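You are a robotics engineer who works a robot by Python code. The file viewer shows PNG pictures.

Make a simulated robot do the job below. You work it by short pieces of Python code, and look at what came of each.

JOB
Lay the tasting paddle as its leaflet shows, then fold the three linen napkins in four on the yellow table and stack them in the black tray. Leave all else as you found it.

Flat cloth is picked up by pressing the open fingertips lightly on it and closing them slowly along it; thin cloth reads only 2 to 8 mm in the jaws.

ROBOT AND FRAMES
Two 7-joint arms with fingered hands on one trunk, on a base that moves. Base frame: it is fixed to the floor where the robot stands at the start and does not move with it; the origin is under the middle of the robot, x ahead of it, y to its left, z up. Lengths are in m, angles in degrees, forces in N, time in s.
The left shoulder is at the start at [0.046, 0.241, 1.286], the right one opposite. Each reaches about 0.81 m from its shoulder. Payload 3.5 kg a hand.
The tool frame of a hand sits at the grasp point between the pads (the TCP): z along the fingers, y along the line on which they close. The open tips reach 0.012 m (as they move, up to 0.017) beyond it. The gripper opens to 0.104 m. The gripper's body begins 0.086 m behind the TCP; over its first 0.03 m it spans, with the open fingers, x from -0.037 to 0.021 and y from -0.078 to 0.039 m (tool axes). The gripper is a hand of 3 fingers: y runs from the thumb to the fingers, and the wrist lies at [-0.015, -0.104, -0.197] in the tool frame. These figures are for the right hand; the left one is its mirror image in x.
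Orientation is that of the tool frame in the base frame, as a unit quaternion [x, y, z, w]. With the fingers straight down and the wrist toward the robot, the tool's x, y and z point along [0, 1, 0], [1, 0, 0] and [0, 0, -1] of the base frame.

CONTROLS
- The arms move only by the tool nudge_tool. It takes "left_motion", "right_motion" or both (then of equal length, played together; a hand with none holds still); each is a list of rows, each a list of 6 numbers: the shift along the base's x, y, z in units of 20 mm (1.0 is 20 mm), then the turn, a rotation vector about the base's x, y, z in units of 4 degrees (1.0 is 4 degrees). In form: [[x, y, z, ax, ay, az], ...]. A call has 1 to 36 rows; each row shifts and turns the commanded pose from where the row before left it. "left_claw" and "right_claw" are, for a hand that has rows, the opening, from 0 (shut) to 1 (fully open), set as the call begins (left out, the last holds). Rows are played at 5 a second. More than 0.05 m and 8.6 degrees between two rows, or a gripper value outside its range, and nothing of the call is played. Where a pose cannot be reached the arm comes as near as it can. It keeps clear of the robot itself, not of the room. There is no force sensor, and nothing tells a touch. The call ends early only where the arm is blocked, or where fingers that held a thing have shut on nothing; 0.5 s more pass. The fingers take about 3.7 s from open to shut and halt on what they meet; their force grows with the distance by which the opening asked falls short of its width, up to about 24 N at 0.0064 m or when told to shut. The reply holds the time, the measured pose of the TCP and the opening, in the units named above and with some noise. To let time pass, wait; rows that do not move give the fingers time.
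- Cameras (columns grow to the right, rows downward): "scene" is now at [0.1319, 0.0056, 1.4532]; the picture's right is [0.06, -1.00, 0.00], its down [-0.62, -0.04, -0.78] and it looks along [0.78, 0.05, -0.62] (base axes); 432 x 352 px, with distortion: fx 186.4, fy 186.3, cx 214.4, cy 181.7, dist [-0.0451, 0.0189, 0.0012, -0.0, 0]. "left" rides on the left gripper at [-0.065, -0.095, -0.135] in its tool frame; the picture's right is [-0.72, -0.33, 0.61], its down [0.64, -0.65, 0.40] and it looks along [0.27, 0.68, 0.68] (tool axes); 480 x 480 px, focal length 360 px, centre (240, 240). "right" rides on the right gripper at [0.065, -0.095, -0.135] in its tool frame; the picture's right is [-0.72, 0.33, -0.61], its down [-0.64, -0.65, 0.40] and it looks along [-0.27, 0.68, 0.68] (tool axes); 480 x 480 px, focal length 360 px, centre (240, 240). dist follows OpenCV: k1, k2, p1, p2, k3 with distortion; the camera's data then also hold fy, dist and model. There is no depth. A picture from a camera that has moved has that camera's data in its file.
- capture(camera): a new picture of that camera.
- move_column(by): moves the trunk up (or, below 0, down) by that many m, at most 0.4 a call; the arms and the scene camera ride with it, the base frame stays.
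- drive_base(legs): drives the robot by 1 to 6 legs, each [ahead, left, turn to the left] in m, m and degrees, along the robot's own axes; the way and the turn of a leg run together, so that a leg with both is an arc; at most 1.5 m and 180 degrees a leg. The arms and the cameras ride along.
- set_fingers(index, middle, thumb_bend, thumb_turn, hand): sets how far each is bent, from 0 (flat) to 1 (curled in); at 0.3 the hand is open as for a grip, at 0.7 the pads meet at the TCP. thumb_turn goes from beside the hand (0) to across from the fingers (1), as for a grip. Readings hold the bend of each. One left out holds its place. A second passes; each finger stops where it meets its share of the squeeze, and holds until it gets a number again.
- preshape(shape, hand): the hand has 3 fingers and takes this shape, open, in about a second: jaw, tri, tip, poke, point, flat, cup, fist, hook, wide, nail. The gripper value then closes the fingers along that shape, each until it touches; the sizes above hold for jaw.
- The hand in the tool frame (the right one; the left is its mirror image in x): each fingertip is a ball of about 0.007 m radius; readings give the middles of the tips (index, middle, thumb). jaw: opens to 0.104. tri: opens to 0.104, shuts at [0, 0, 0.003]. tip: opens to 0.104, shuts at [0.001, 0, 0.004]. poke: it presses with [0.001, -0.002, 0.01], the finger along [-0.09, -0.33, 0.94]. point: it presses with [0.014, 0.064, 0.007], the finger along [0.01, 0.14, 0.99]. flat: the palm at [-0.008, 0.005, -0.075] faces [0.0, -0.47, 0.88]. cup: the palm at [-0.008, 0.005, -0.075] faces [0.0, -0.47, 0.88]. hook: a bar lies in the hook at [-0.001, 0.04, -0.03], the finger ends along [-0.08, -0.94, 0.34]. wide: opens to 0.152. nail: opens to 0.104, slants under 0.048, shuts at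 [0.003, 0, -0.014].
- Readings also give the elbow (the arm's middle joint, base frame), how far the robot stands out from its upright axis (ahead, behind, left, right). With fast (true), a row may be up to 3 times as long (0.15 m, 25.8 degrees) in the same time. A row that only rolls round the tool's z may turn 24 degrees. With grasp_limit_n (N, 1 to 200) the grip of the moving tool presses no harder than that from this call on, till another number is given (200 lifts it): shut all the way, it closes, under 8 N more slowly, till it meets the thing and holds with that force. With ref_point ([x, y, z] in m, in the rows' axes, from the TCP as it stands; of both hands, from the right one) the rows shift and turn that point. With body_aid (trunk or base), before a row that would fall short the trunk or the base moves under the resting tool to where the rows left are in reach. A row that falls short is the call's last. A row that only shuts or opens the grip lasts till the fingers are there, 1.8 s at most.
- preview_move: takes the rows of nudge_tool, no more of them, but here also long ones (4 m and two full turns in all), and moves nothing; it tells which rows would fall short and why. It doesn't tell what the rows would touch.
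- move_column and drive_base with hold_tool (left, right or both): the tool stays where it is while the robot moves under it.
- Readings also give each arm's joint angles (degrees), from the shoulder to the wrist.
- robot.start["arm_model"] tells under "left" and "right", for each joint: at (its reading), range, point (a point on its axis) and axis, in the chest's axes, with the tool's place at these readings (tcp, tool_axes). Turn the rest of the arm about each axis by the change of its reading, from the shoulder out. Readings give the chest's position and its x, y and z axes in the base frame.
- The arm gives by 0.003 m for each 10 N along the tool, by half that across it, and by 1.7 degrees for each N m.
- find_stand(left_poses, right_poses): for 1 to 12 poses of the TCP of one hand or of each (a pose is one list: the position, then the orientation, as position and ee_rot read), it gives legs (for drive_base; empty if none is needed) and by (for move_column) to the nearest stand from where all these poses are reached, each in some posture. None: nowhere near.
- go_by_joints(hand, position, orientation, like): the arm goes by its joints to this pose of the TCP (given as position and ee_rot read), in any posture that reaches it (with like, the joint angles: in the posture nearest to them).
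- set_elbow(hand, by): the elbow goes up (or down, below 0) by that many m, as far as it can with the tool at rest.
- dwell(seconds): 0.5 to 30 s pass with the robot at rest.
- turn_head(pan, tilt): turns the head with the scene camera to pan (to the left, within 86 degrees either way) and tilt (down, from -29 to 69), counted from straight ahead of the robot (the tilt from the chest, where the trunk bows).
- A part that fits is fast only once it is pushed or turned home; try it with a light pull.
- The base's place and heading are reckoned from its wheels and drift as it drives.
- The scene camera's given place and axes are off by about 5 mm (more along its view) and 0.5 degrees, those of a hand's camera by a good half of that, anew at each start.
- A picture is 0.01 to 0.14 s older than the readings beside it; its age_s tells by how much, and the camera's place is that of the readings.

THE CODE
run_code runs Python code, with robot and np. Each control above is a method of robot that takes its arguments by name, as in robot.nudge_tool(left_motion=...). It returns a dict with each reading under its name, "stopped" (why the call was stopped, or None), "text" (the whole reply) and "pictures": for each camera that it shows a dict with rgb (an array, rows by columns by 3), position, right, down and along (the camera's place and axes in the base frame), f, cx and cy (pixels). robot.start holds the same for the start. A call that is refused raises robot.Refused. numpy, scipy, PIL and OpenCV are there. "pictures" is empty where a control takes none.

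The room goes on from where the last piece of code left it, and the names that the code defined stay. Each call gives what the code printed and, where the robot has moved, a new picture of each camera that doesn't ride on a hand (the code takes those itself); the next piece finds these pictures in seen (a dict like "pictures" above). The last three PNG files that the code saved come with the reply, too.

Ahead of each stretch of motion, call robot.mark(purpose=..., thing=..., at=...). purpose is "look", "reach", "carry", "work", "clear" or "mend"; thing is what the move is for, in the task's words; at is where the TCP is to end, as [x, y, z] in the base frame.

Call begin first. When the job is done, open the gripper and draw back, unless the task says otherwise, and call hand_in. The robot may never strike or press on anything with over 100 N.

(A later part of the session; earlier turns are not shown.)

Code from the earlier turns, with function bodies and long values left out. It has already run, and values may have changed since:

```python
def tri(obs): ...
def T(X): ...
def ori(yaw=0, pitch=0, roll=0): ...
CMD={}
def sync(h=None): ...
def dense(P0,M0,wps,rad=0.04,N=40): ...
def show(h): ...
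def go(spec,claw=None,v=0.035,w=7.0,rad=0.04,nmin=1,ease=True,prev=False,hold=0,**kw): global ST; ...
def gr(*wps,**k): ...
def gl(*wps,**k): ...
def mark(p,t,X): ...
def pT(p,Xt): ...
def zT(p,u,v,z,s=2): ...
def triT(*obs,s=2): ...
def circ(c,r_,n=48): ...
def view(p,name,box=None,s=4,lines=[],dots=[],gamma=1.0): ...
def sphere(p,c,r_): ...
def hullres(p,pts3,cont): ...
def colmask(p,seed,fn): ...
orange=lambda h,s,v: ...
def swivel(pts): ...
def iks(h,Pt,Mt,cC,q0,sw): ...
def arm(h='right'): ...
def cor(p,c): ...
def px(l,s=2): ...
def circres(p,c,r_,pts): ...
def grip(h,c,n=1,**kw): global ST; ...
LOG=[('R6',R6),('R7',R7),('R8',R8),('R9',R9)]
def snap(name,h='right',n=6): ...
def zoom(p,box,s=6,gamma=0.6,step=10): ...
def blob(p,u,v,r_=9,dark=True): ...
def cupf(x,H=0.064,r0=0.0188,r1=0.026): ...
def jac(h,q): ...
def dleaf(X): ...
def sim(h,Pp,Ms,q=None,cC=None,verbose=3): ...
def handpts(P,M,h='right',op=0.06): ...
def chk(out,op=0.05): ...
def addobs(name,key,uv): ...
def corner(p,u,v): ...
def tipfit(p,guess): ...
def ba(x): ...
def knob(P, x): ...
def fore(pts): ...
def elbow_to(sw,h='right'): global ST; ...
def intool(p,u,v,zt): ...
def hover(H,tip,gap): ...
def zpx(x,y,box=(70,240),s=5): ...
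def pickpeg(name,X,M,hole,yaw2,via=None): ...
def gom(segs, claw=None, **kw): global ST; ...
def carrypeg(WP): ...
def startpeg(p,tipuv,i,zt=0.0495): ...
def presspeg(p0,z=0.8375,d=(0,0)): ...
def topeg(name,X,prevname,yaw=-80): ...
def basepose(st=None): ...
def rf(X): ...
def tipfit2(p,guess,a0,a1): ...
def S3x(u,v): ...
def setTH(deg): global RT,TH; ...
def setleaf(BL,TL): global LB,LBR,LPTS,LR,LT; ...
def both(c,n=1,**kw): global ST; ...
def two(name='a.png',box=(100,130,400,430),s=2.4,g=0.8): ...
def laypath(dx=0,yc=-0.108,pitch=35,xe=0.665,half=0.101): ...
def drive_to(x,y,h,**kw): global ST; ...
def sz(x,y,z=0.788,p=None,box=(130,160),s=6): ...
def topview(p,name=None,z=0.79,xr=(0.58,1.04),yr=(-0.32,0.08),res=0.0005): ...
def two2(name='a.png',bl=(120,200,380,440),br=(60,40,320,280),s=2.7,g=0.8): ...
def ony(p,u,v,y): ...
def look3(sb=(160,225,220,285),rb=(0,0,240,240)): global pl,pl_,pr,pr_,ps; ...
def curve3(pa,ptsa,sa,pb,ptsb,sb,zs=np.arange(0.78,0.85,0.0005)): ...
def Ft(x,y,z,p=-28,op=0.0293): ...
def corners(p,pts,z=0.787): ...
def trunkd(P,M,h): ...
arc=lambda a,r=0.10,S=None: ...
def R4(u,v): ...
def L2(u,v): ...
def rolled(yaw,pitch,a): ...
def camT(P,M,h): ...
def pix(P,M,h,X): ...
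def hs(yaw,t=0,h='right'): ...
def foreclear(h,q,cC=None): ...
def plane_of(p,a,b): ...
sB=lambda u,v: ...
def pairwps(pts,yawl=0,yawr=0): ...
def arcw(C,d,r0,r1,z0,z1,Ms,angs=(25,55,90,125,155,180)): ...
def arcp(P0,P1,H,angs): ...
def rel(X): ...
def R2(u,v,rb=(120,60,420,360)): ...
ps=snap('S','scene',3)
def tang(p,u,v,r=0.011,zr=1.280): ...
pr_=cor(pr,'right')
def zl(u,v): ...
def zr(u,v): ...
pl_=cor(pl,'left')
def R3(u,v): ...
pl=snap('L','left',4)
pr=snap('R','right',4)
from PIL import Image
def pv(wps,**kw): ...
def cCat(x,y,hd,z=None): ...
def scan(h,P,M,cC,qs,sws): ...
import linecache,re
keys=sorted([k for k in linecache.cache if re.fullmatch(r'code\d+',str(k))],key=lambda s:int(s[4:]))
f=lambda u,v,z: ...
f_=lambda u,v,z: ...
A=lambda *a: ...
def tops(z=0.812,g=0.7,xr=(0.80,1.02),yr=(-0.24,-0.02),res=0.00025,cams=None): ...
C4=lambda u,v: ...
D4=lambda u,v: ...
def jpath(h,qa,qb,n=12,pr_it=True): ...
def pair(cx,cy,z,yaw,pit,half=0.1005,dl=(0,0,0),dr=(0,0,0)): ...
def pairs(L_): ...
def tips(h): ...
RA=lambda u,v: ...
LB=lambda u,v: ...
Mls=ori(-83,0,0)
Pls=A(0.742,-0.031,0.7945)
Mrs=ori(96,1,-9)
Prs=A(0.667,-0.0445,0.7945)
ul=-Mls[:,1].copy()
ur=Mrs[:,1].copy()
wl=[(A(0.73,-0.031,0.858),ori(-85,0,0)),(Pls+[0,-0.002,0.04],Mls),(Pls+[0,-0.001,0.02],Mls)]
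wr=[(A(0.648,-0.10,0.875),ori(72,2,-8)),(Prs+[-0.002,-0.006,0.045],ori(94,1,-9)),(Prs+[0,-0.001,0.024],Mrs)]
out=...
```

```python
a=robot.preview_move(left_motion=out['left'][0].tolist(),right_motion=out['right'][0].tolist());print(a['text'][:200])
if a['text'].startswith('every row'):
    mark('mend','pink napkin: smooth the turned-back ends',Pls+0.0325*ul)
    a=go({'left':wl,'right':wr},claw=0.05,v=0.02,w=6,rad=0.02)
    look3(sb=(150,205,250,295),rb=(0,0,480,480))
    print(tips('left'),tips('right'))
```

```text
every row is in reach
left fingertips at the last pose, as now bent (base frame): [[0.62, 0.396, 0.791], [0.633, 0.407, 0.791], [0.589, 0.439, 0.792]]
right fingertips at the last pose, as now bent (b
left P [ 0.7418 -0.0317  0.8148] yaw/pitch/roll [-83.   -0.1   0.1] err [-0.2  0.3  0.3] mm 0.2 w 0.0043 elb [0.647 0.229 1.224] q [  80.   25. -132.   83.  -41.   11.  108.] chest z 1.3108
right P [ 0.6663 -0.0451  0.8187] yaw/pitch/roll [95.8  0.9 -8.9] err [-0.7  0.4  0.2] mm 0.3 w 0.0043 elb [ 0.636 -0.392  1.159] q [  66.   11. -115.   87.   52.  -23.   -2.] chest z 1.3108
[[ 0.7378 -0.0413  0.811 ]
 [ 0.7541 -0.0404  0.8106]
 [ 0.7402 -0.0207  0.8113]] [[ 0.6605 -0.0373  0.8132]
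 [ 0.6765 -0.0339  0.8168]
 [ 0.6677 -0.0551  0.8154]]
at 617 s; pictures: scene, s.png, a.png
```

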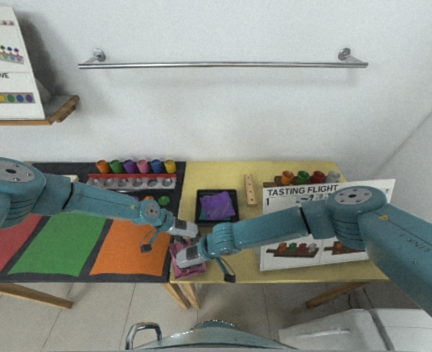

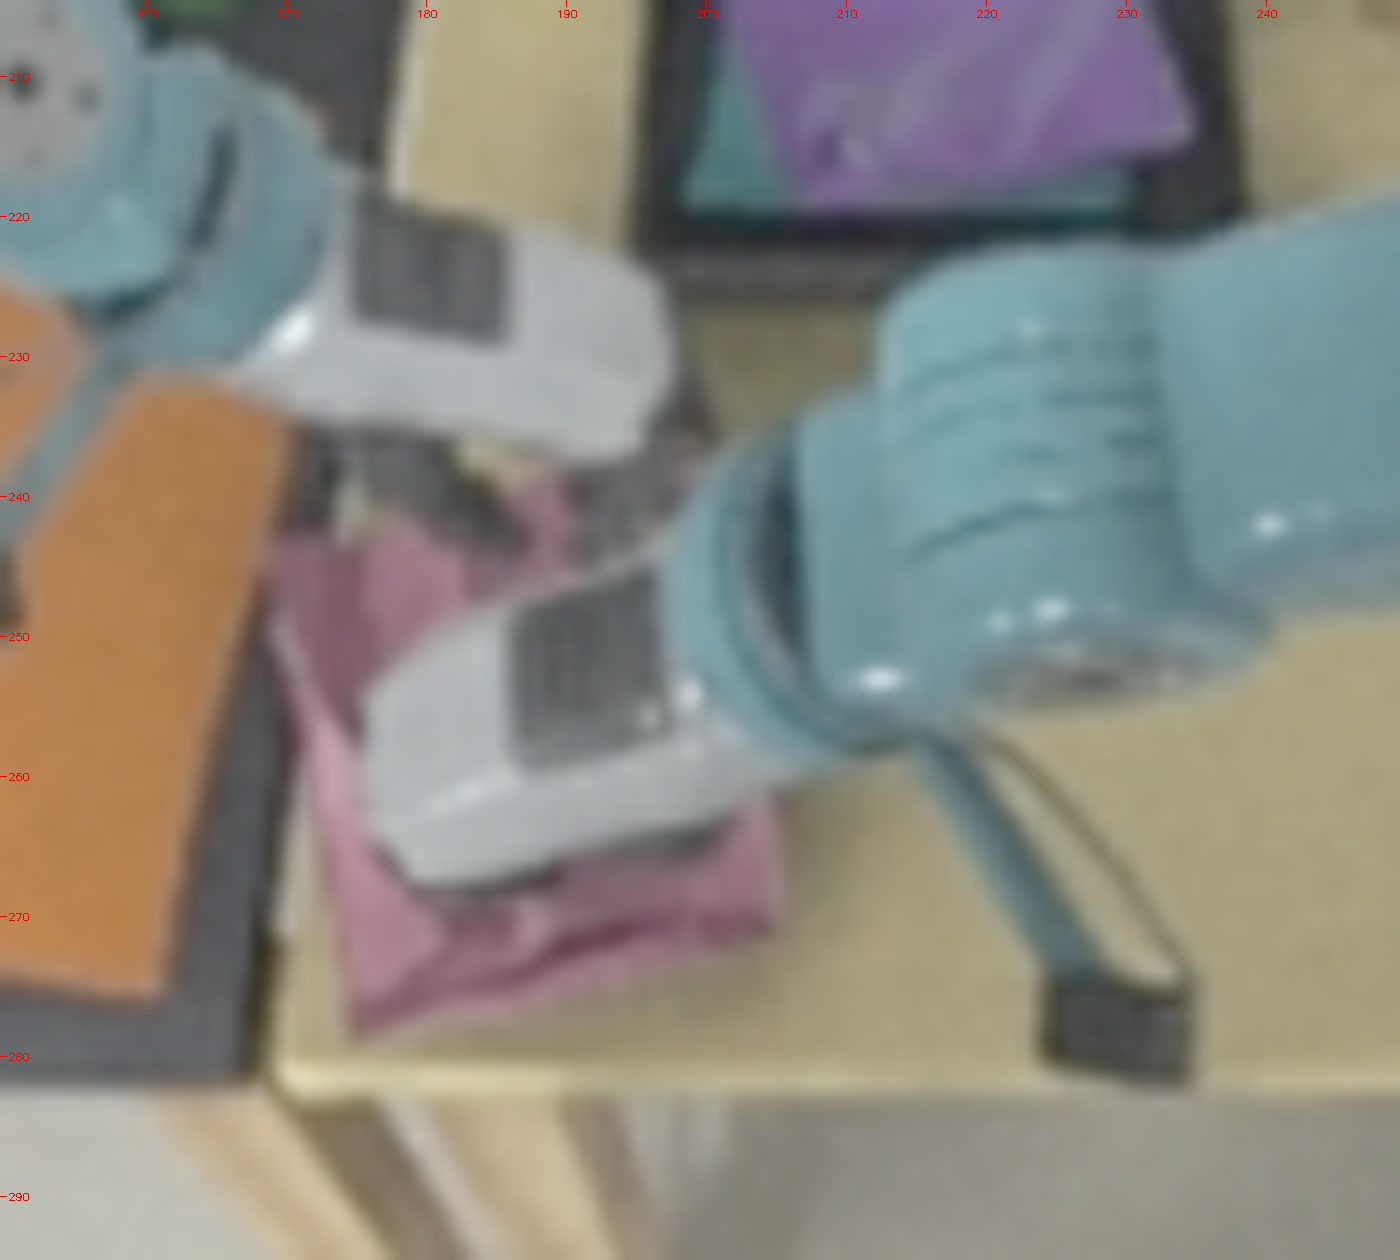

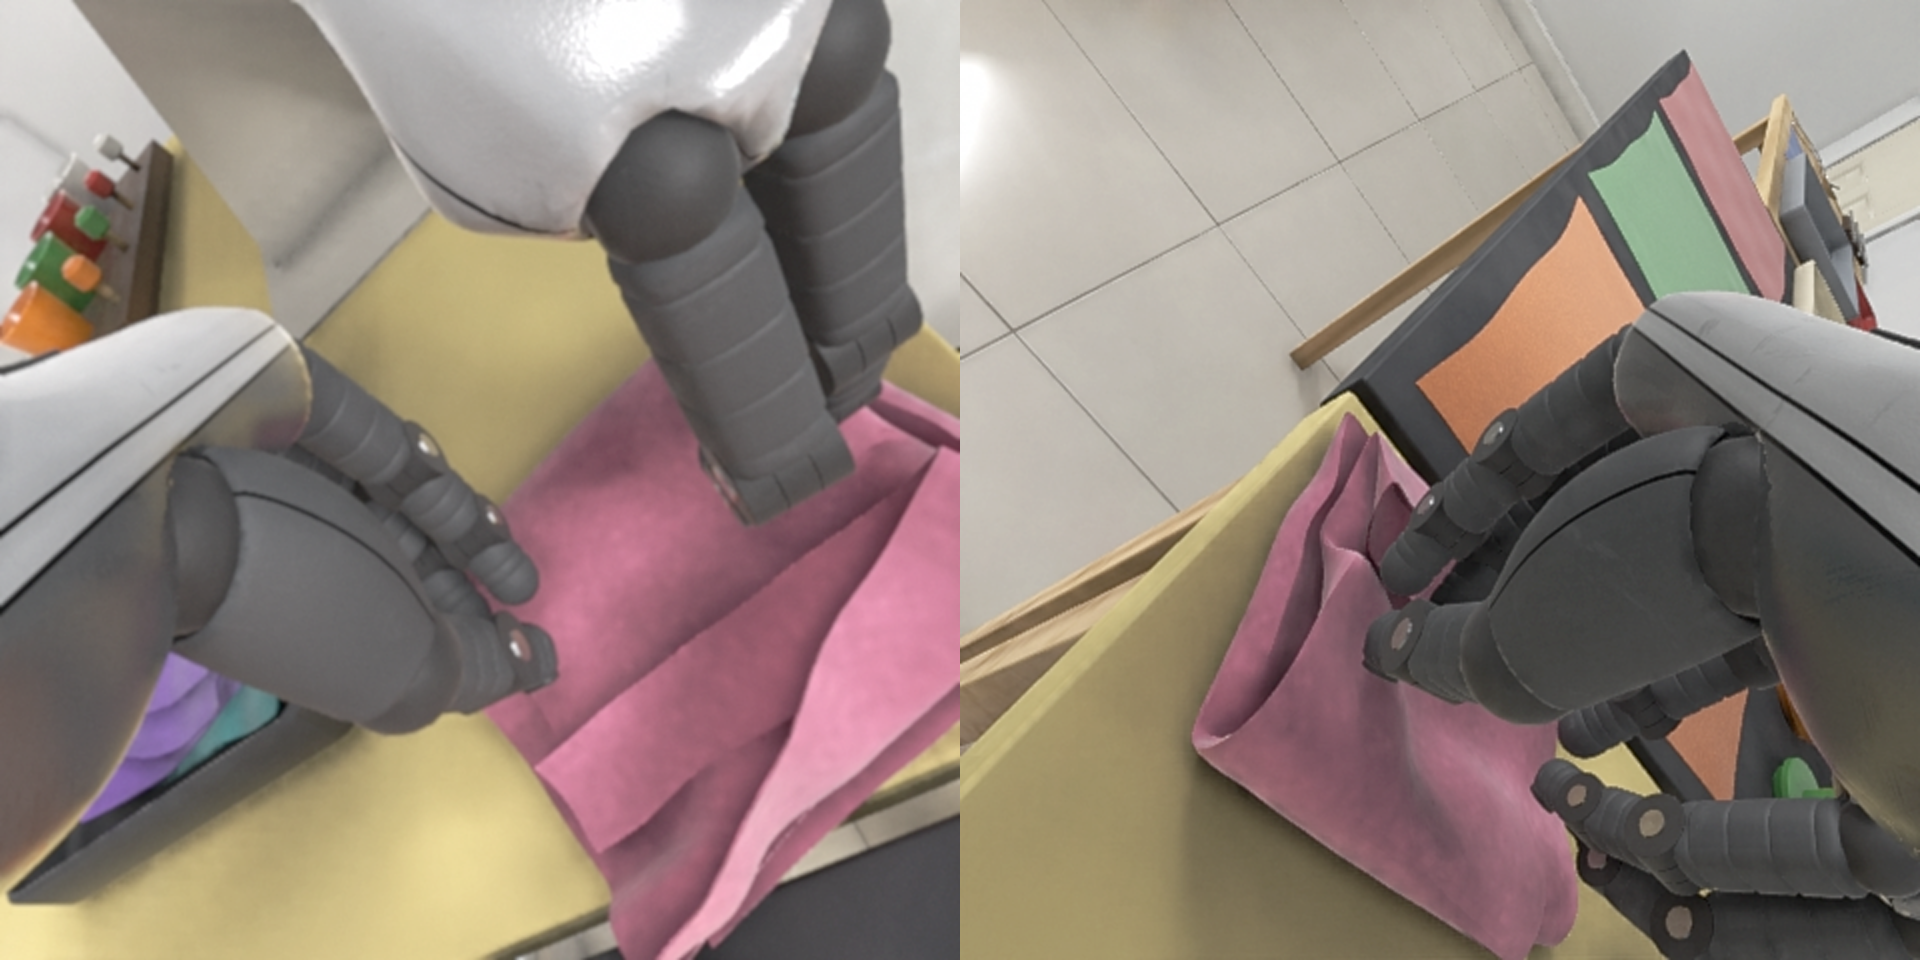

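```python
Pls=A(0.742,-0.031,0.7947);Prs=A(0.667,-0.0435,0.7962)
a=go({'left':[(Pls,Mls)],'right':[(Prs,Mrs)]},v=0.007)
print(tips('left'),tips('right'))
a=go({'left':[(Pls+0.033*ul+[0,0,0.0005],Mls)],'right':[(Prs+0.033*ur+[0,0,0.0005],Mrs)]},v=0.0028,ease=False,claw=0.68,hold=1)
look3(sb=(150,205,250,295),rb=(0,0,480,480))
print(tips('left'),tips('right'))
```

```text
left P [ 0.7417 -0.0306  0.795 ] yaw/pitch/roll [-83.   -0.1   0.1] err [-0.3  0.4  0.3] mm 0.2 w 0.0043 elb [0.641 0.226 1.204] q [  75.   25. -129.   78.  -41.   12.  105.] chest z 1.3108
right P [ 0.6659 -0.0431  0.7965] yaw/pitch/roll [95.7  0.9 -8.9] err [-1.1  0.4  0.3] mm 0.4 w 0.0043 elb [ 0.631 -0.381  1.149] q [  64.    9. -116.   82.   53.  -20.   -4.] chest z 1.3108
[[ 0.7377 -0.0403  0.7912]
 [ 0.754  -0.0394  0.7908]
 [ 0.7401 -0.0196  0.7915]] [[ 0.6601 -0.0352  0.791 ]
 [ 0.6761 -0.0318  0.7946]
 [ 0.6673 -0.053   0.7932]]
left P [0.7385 0.0025 0.7956] yaw/pitch/roll [-83.   -0.1   0.3] err [0.5 0.8 0.4] mm 0.3 w 0.071 elb [0.629 0.253 1.205] q [  74.   30. -128.   80.  -42.   14.  101.] chest z 1.3108
right P [ 0.6627 -0.0098  0.7969] yaw/pitch/roll [95.8  0.9 -8.9] err [-0.8  0.9  0.2] mm 0.3 w 0.071 elb [ 0.628 -0.352  1.144] q [  62.    3. -116.   77.   54.  -22.   -4.] chest z 1.3108
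[[ 0.7375 -0.0408  0.7919]
 [ 0.7552 -0.0381  0.7926]
 [ 0.7334  0.0457  0.7929]] [[ 0.6537  0.0306  0.7927]
 [ 0.6697  0.033   0.7953]
 [ 0.6676 -0.0524  0.7935]]
at 621 s; pictures: scene, s.png, a.png
```

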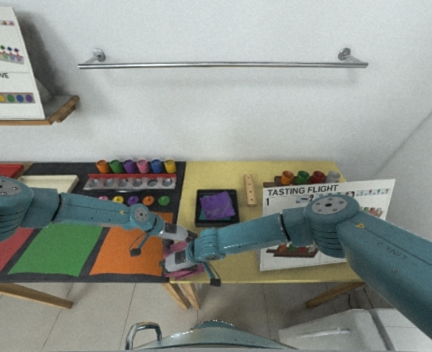

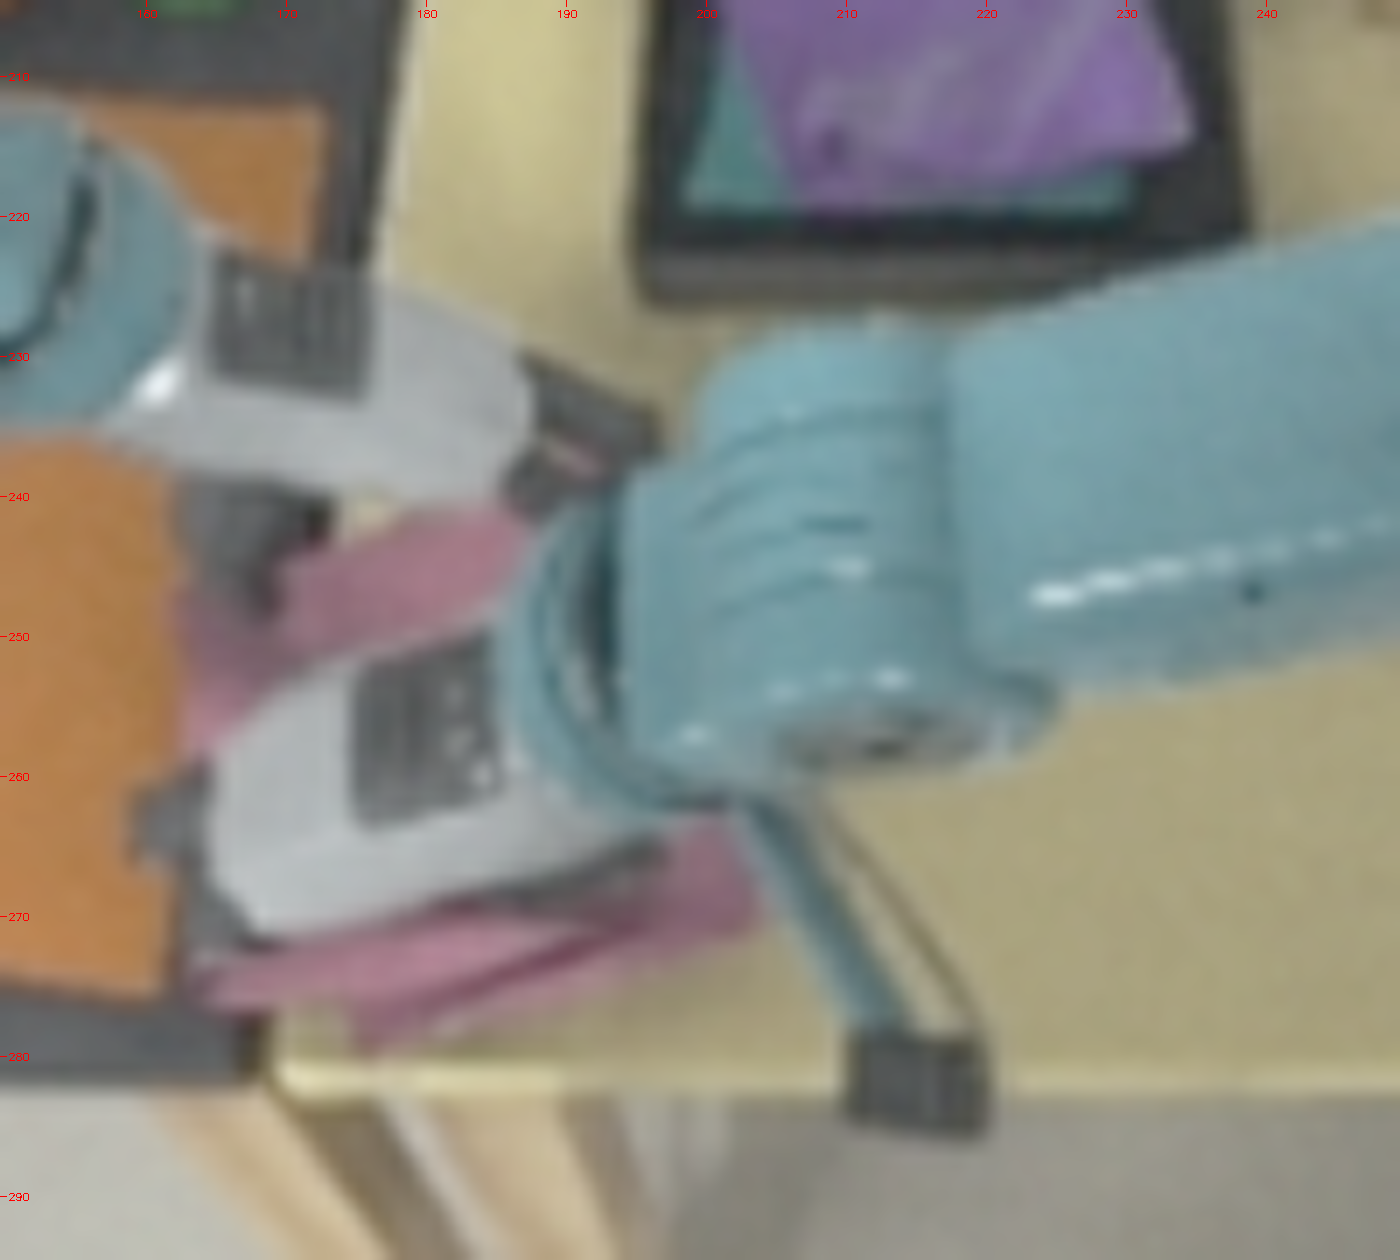

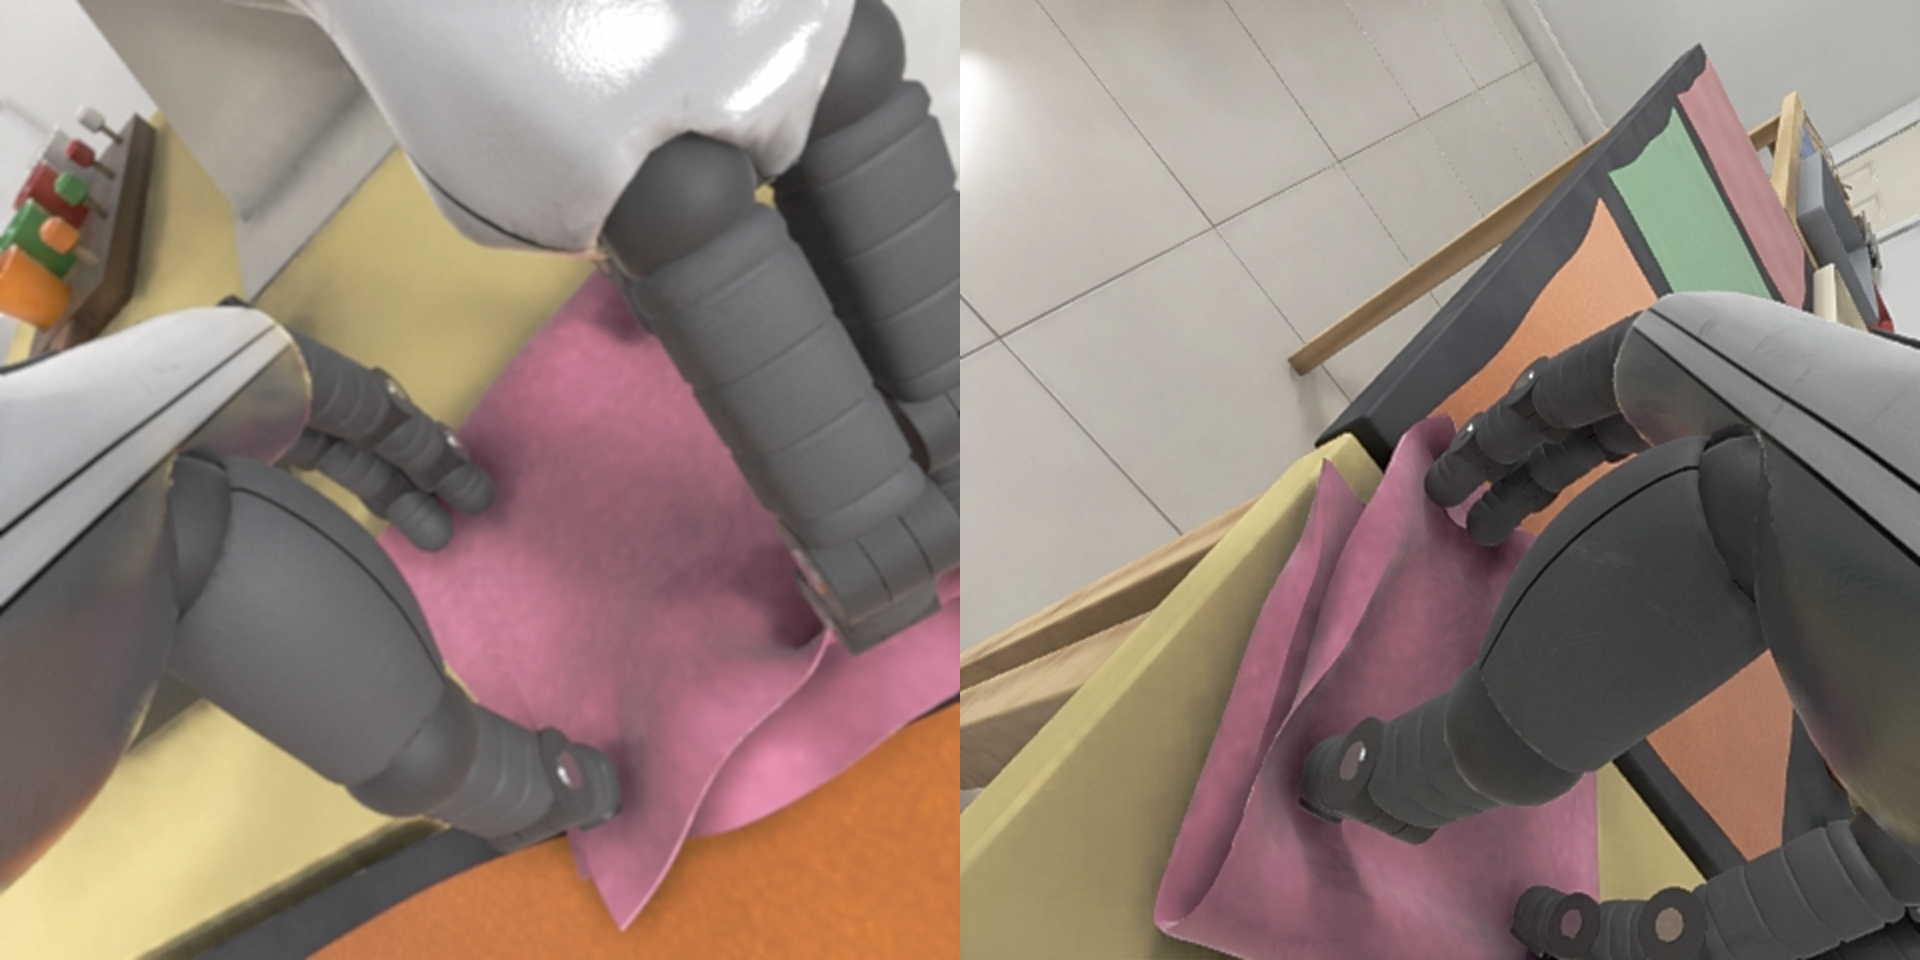

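```python
def about(h,tool_pt,Mnew,shift=(0,0,0)):
    P,M=CMD[h];c=P+M@np.array(tool_pt,float)
    return c+np.array(shift,float)-Mnew@np.array(tool_pt,float),Mnew
tl=(0.002,0.042,0.0035);tr=(0,-0.043,0.003)
Ml2=ori(-83,-11,0);Mr2=ori(96,11,-9)
wl=[about('left',tl,Ml2,(0,0,-0.0003)),about('left',tl,Ml2,-0.032*ul+[0,0,-0.0003])]
wr=[about('right',tr,Mr2,(0,0,-0.0012)),about('right',tr,Mr2,-0.036*ur+[0,0,-0.0012])]
out=go({'left':wl,'right':wr},v=0.004,w=3,rad=0.002,prev=True)
print('hh',np.round([np.linalg.norm(handpts(a,b,'left',0.043)[:,None]-handpts(c,d_,'right',0.043)[None],axis=2).min() for a,b,c,d_ in zip(out['left'][1],out['left'][2],out['right'][1],out['right'][2])],3))
print('cam-hand',np.round([np.linalg.norm(camT(a,b,'left')[0]-handpts(c,d_,'right',0.043),axis=1).min() for a,b,c,d_ in zip(out['left'][1],out['left'][2],out['right'][1],out['right'][2])],3))
for h in out: q=sim(h,out[h][1],out[h][2],verbose=4)
```

```text
14 every row is in reach
left fingertips at the last pose, as now bent (base frame): [[0.652, 0.36, 0.791], [0.664, 0.372, 0.791], [0.601, 0.427, 0.808]]
right fingertips at the last pose, as now bent (base frame): [[0.544, 0.366, 0.806], [0.556, 0.376, 0.808], [0.604, 0.307, 0.792]]
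hh [0.032 0.032 0.032 0.033 0.033 0.033 0.034 0.034 0.034 0.034 0.034 0.034 0.035 0.035 0.035]
cam-hand [0.063 0.063 0.062 0.061 0.061 0.061 0.061 0.062 0.062 0.062 0.063 0.063 0.064 0.064 0.064]
0 [0.738 0.002 0.795] [  74.   31. -127.   80.  -41.   15.  101.] err 0.000 sw -120 elb [0.63 0.25 1.2 ] leaf: fore 0.378 hand 0.285 cam 0.368
4 [0.738 0.    0.802] [  87.   17. -147.   82.  -40.    8.  118.] err 0.000 sw -139 elb [0.67 0.19 1.25] leaf: fore 0.339 hand 0.283 cam 0.342
8 [ 0.74  -0.013  0.803] [  87.   14. -147.   82.  -40.    8.  121.] err 0.005 sw -139 elb [0.67 0.18 1.25] leaf: fore 0.322 hand 0.270 cam 0.328
12 [ 0.742 -0.027  0.803] [  87.   12. -147.   80.  -41.    8.  123.] err 0.004 sw -139 elb [0.67 0.17 1.25] leaf: fore 0.308 hand 0.257 cam 0.314
14 [ 0.742 -0.031  0.803] [  87.   11. -147.   80.  -41.    8.  124.] err 0.003 sw -139 elb [0.67 0.16 1.25] leaf: fore 0.304 hand 0.253 cam 0.310
0 [ 0.663 -0.011  0.797] [  63.    3. -116.   77.   55.  -21.   -5.] err 0.000 sw 91 elb [ 0.63 -0.35  1.14] leaf: fore 0.162 hand 0.186 cam 0.203
4 [ 0.663 -0.012  0.802] [  64.    6. -121.   78.   61.   -6.  -10.] err 0.000 sw 98 elb [ 0.63 -0.37  1.15] leaf: fore 0.142 hand 0.153 cam 0.180
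8 [ 0.664 -0.027  0.803] [  65.    8. -122.   80.   61.   -5.  -10.] err 0.000 sw 100 elb [ 0.63 -0.38  1.15] leaf: fore 0.133 hand 0.140 cam 0.167
12 [ 0.666 -0.043  0.803] [  66.   11. -123.   81.   62.   -3.  -11.] err 0.000 sw 102 elb [ 0.64 -0.39  1.16] leaf: fore 0.125 hand 0.128 cam 0.155
14 [ 0.666 -0.048  0.803] [  67.   11. -124.   82.   62.   -3.  -11.] err 0.000 sw 103 elb [ 0.64 -0.4   1.16] leaf: fore 0.122 hand 0.124 cam 0.152
at 621 s; pictures: scene
```

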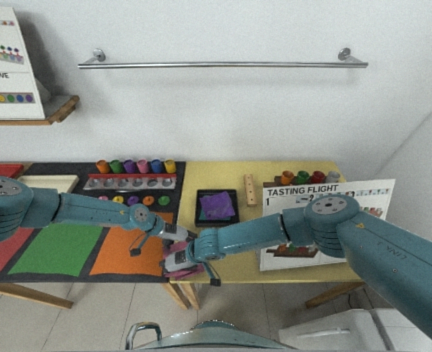

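```python
Ml2=ori(-83,-6,0);Mr2=ori(96,8,-9)
wl=[about('left',tl,Ml2,(0,0,-0.0003)),about('left',tl,Ml2,-0.030*ul+[0,0,-0.0003])]
wr=[about('right',tr,Mr2,(0,0,-0.0012)),about('right',tr,Mr2,-0.034*ur+[0,0,-0.0012])]
mark('mend','pink napkin: even out the halves',wl[-1][0])
a=go({'left':wl,'right':wr},v=0.004,w=3,rad=0.002)
look3(sb=(150,205,250,295),rb=(0,0,480,480))
print(tips('left'),tips('right'))
```

```text
left P [ 0.7424 -0.0278  0.7992] yaw/pitch/roll [-83.   -5.9   0.2] err [ 0.7  0.8 -0.1] mm 0.2 w 0.071 elb [0.661 0.196 1.233] q [  83.   18. -140.   80.  -39.    9.  114.] chest z 1.3108
right P [ 0.6656 -0.0446  0.8007] yaw/pitch/roll [96.1  7.9 -8.8] err [-0.8  0.7  0.1] mm 0.2 w 0.071 elb [ 0.633 -0.394  1.154] q [  65.   11. -120.   82.   59.   -9.  -10.] chest z 1.3108
[[ 0.7414 -0.0706  0.7912]
 [ 0.7591 -0.0679  0.7919]
 [ 0.7372  0.0154  0.8009]] [[ 0.6555 -0.0043  0.8015]
 [ 0.6716 -0.0018  0.8041]
 [ 0.6714 -0.0864  0.7921]]
at 624 s; pictures: scene, s.png, a.png
```

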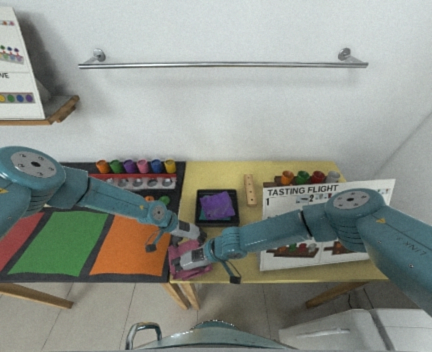

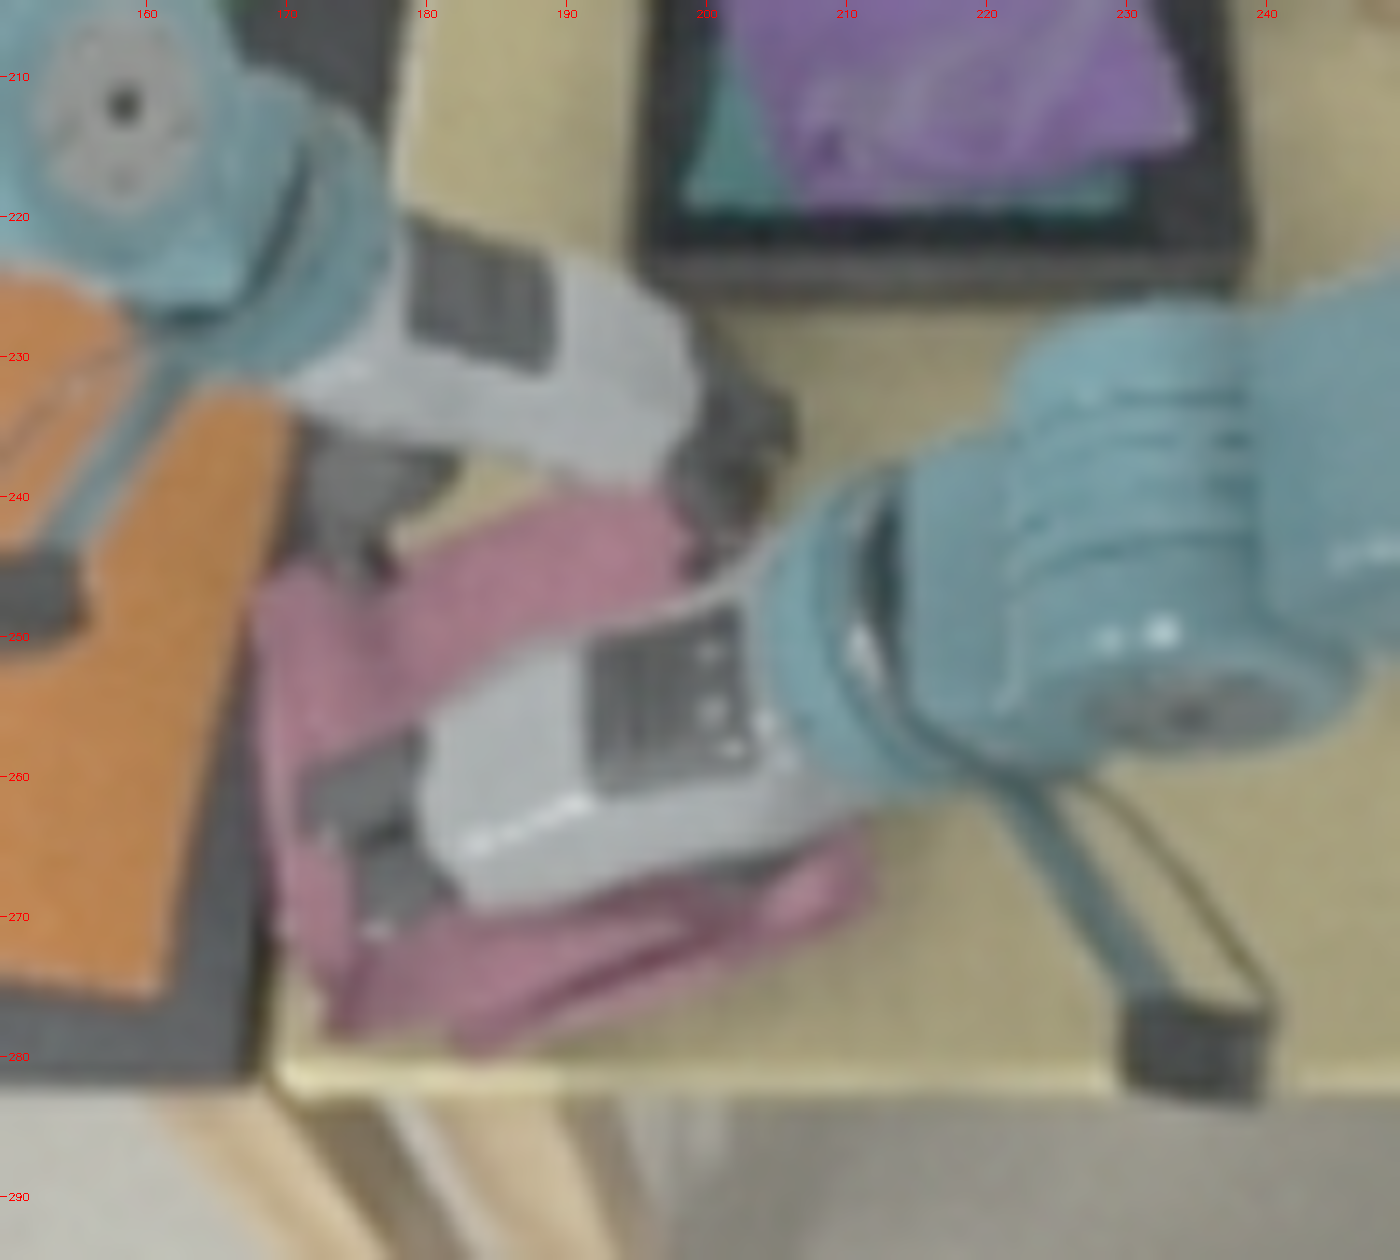

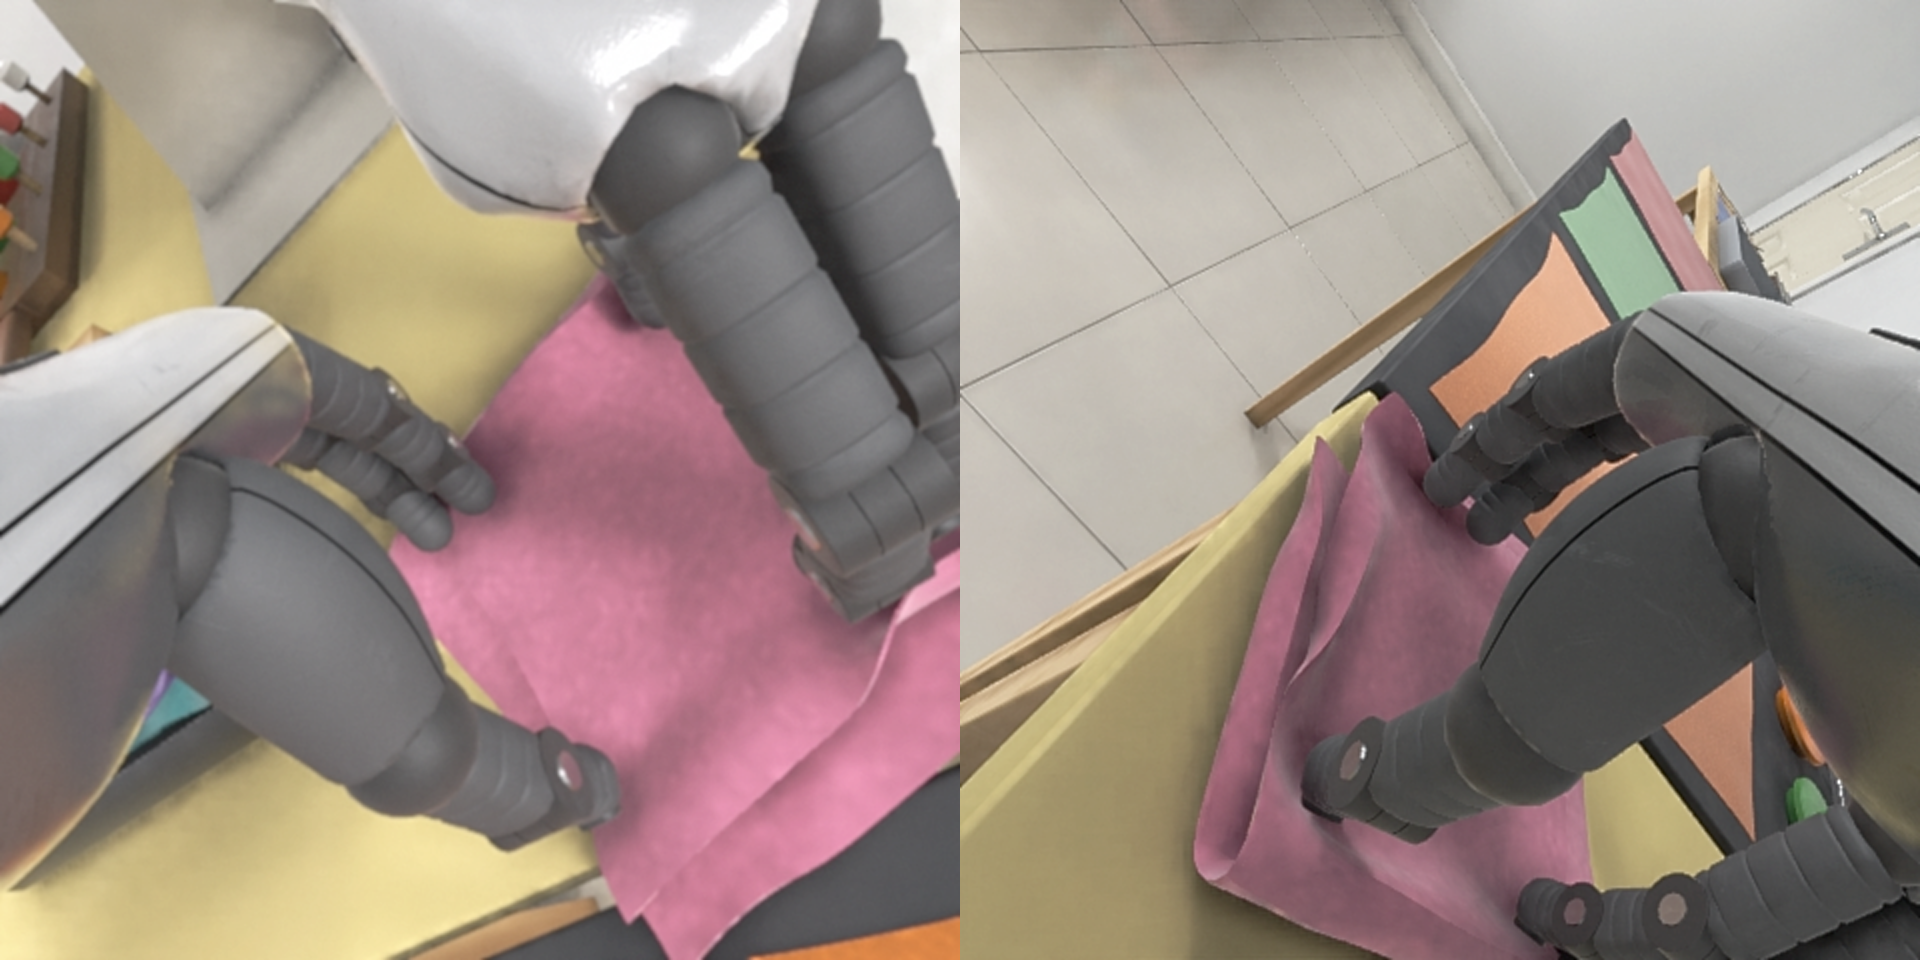

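```python
for i in range(328,362):
    n,p=LOG[i]
    if n=='L': print(i,T(p['st']['left_position']).round(3),p['st']['time_s'])
```

```text
329 [ 0.72  -0.042  0.866] 518.9
331 [ 0.72  -0.042  0.866] 518.9
334 [ 0.743 -0.06   0.808] 520.8
336 [ 0.743 -0.06   0.808] 520.8
338 [ 0.743 -0.027  0.795] 524.8
341 [ 0.701 -0.082  0.824] 528.0
344 [ 0.703 -0.064  0.793] 531.9
347 [ 0.703 -0.057  0.83 ] 534.9
350 [ 0.725 -0.038  0.931] 537.3
352 [ 0.725 -0.038  0.931] 537.3
355 [ 0.725 -0.038  0.931] 537.3
358 [ 0.792 -0.089  0.938] 541.8
361 [ 0.869 -0.068  0.945] 548.9
at 624 s; pictures: none, as the robot has not moved
```

```python
rows=[]
for i in (341,344,347):
    s_,l_,r_=LOG[i-1][1],LOG[i][1],LOG[i+1][1]
    rows.append(np.hstack([view(s_,None,(160,225,220,285),8,gamma=0.6),view(l_,None,(200,200,480,480),480/280,gamma=0.6)[:480,:480],view(r_,None,(40,40,280,280),2,gamma=0.6)]))
Image.fromarray(np.vstack(rows)).save('a.png')
l_=cor(LOG[341][1],'left');r_=cor(LOG[342][1],'right')
tops(z=0.79,xr=(0.61,0.80),yr=(-0.13,0.06),res=0.0003,cams=[LOG[340][1],l_,r_],g=0.6)
```

```text
at 624 s; pictures: a.png, t.png
```

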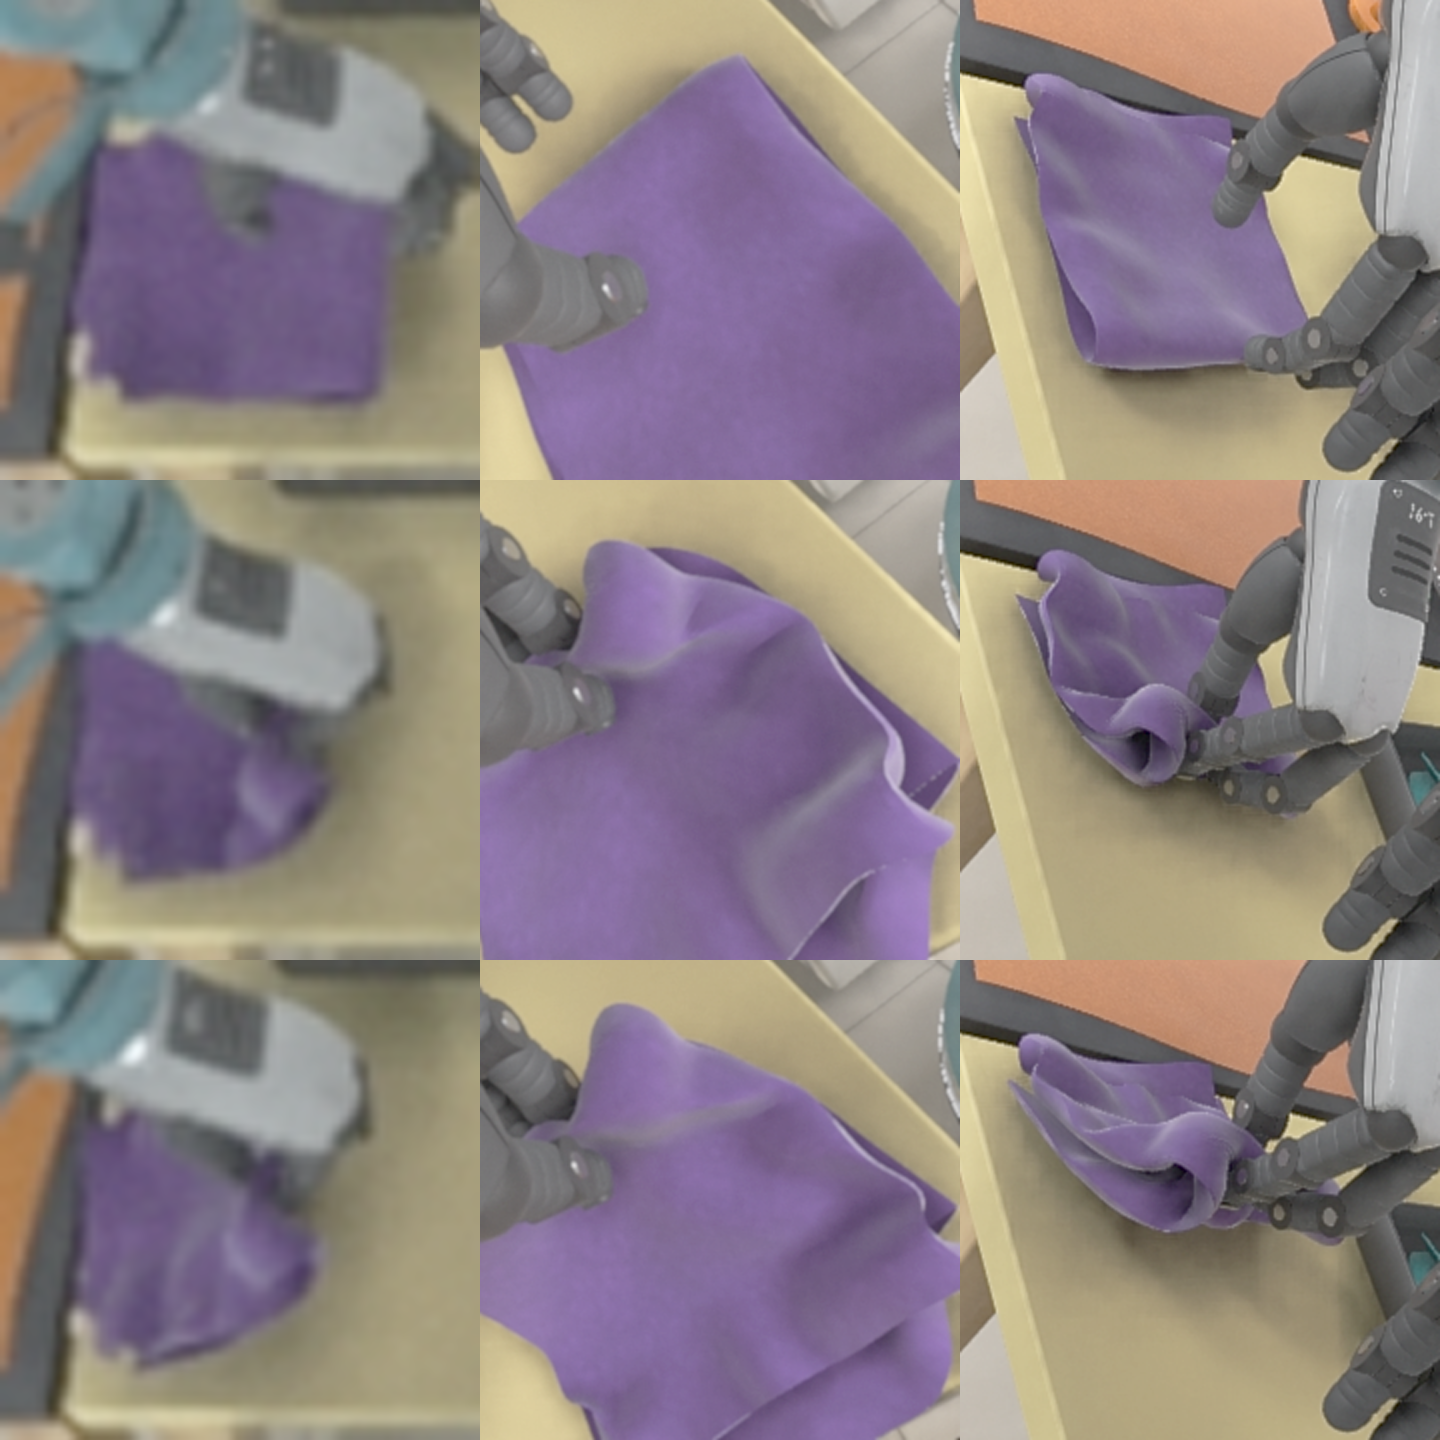

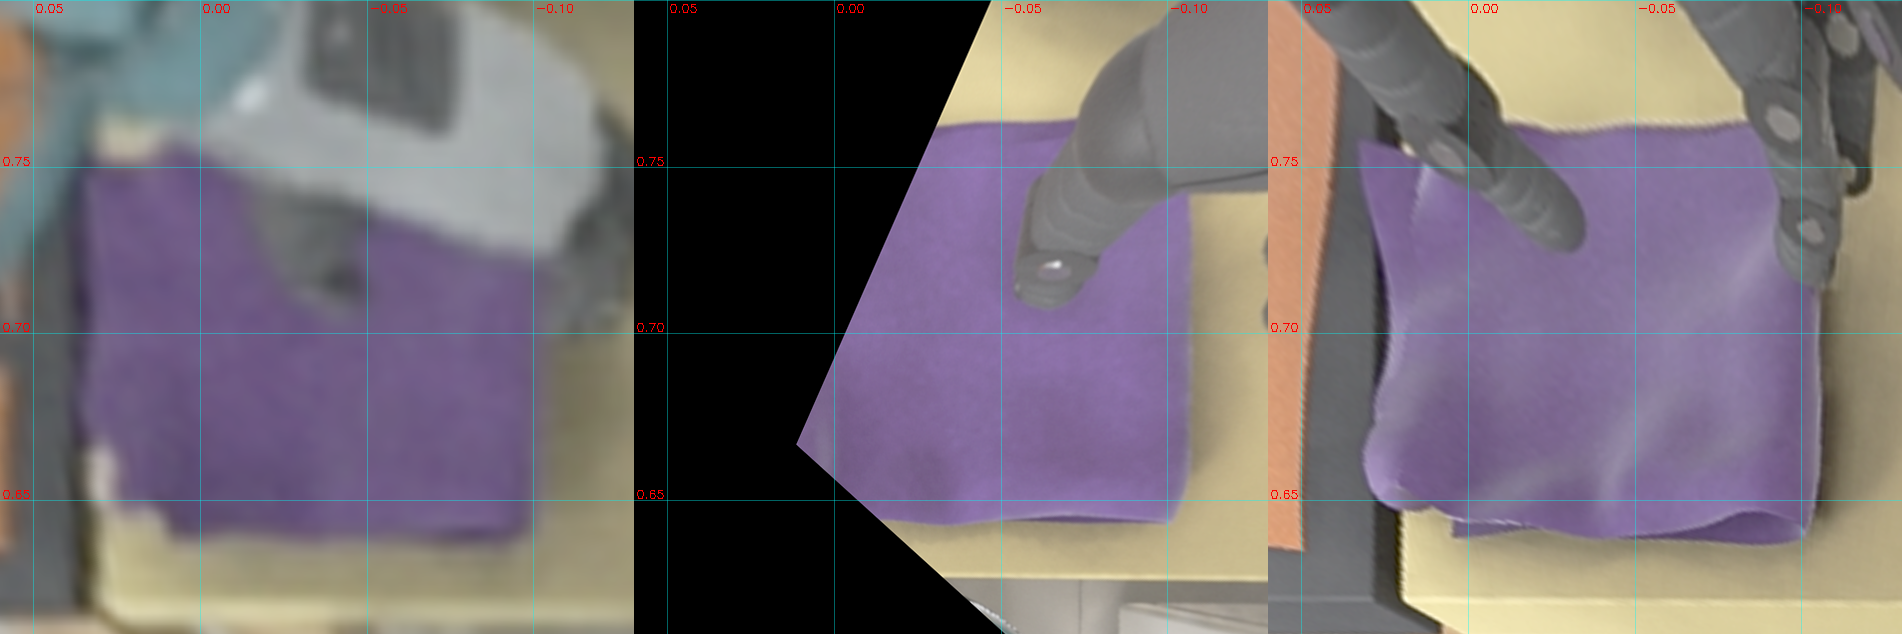

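```python
Pl,Ml=CMD['left'];Pr,Mr=CMD['right']
mark('clear','pink napkin',(0.715,0.0,0.868))
a=gom([({'left':[(Pl+[0,0,0.012],ori(-83,-4,0))],'right':[(Pr+[0,0,0.012],ori(96,6,-9))]},dict(v=0.005,w=2,ease=False)),
       ({'left':[(Pl+[-0.002,0.002,0.04],ori(-83,0,0)),(A(0.722,-0.005,0.868),ori(-84,2,0))],'right':[(Pr+[-0.004,-0.01,0.04],ori(90,3,-9)),(A(0.64,-0.13,0.875),ori(58,1,-7))]},dict(v=0.025,w=6,rad=0.02))],claw={'left':0.47,'right':0.4})
look3(sb=(150,205,250,295),rb=(0,0,480,480))
tops(z=0.792,xr=(0.61,0.80),yr=(-0.13,0.06),res=0.0003,cams=[ps,pl_,pr_],g=0.85)
```

```text
left P [ 0.7223 -0.0043  0.8683] yaw/pitch/roll [-83.9   2.    0.1] err [0.3 0.7 0.3] mm 0.2 w 0.0481 elb [0.635 0.275 1.268] q [  89.   35. -135.   97.  -46.   10.  112.] chest z 1.3102
right P [ 0.6396 -0.1296  0.8753] yaw/pitch/roll [58.   1.  -6.9] err [-0.4  0.4  0.3] mm 0.1 w 0.0405 elb [ 0.549 -0.494  1.1  ] q [ 43.  31. -90. 119.  13. -60.  36.] chest z 1.3102
at 627 s; pictures: scene, s.png, a.png, t.png
```

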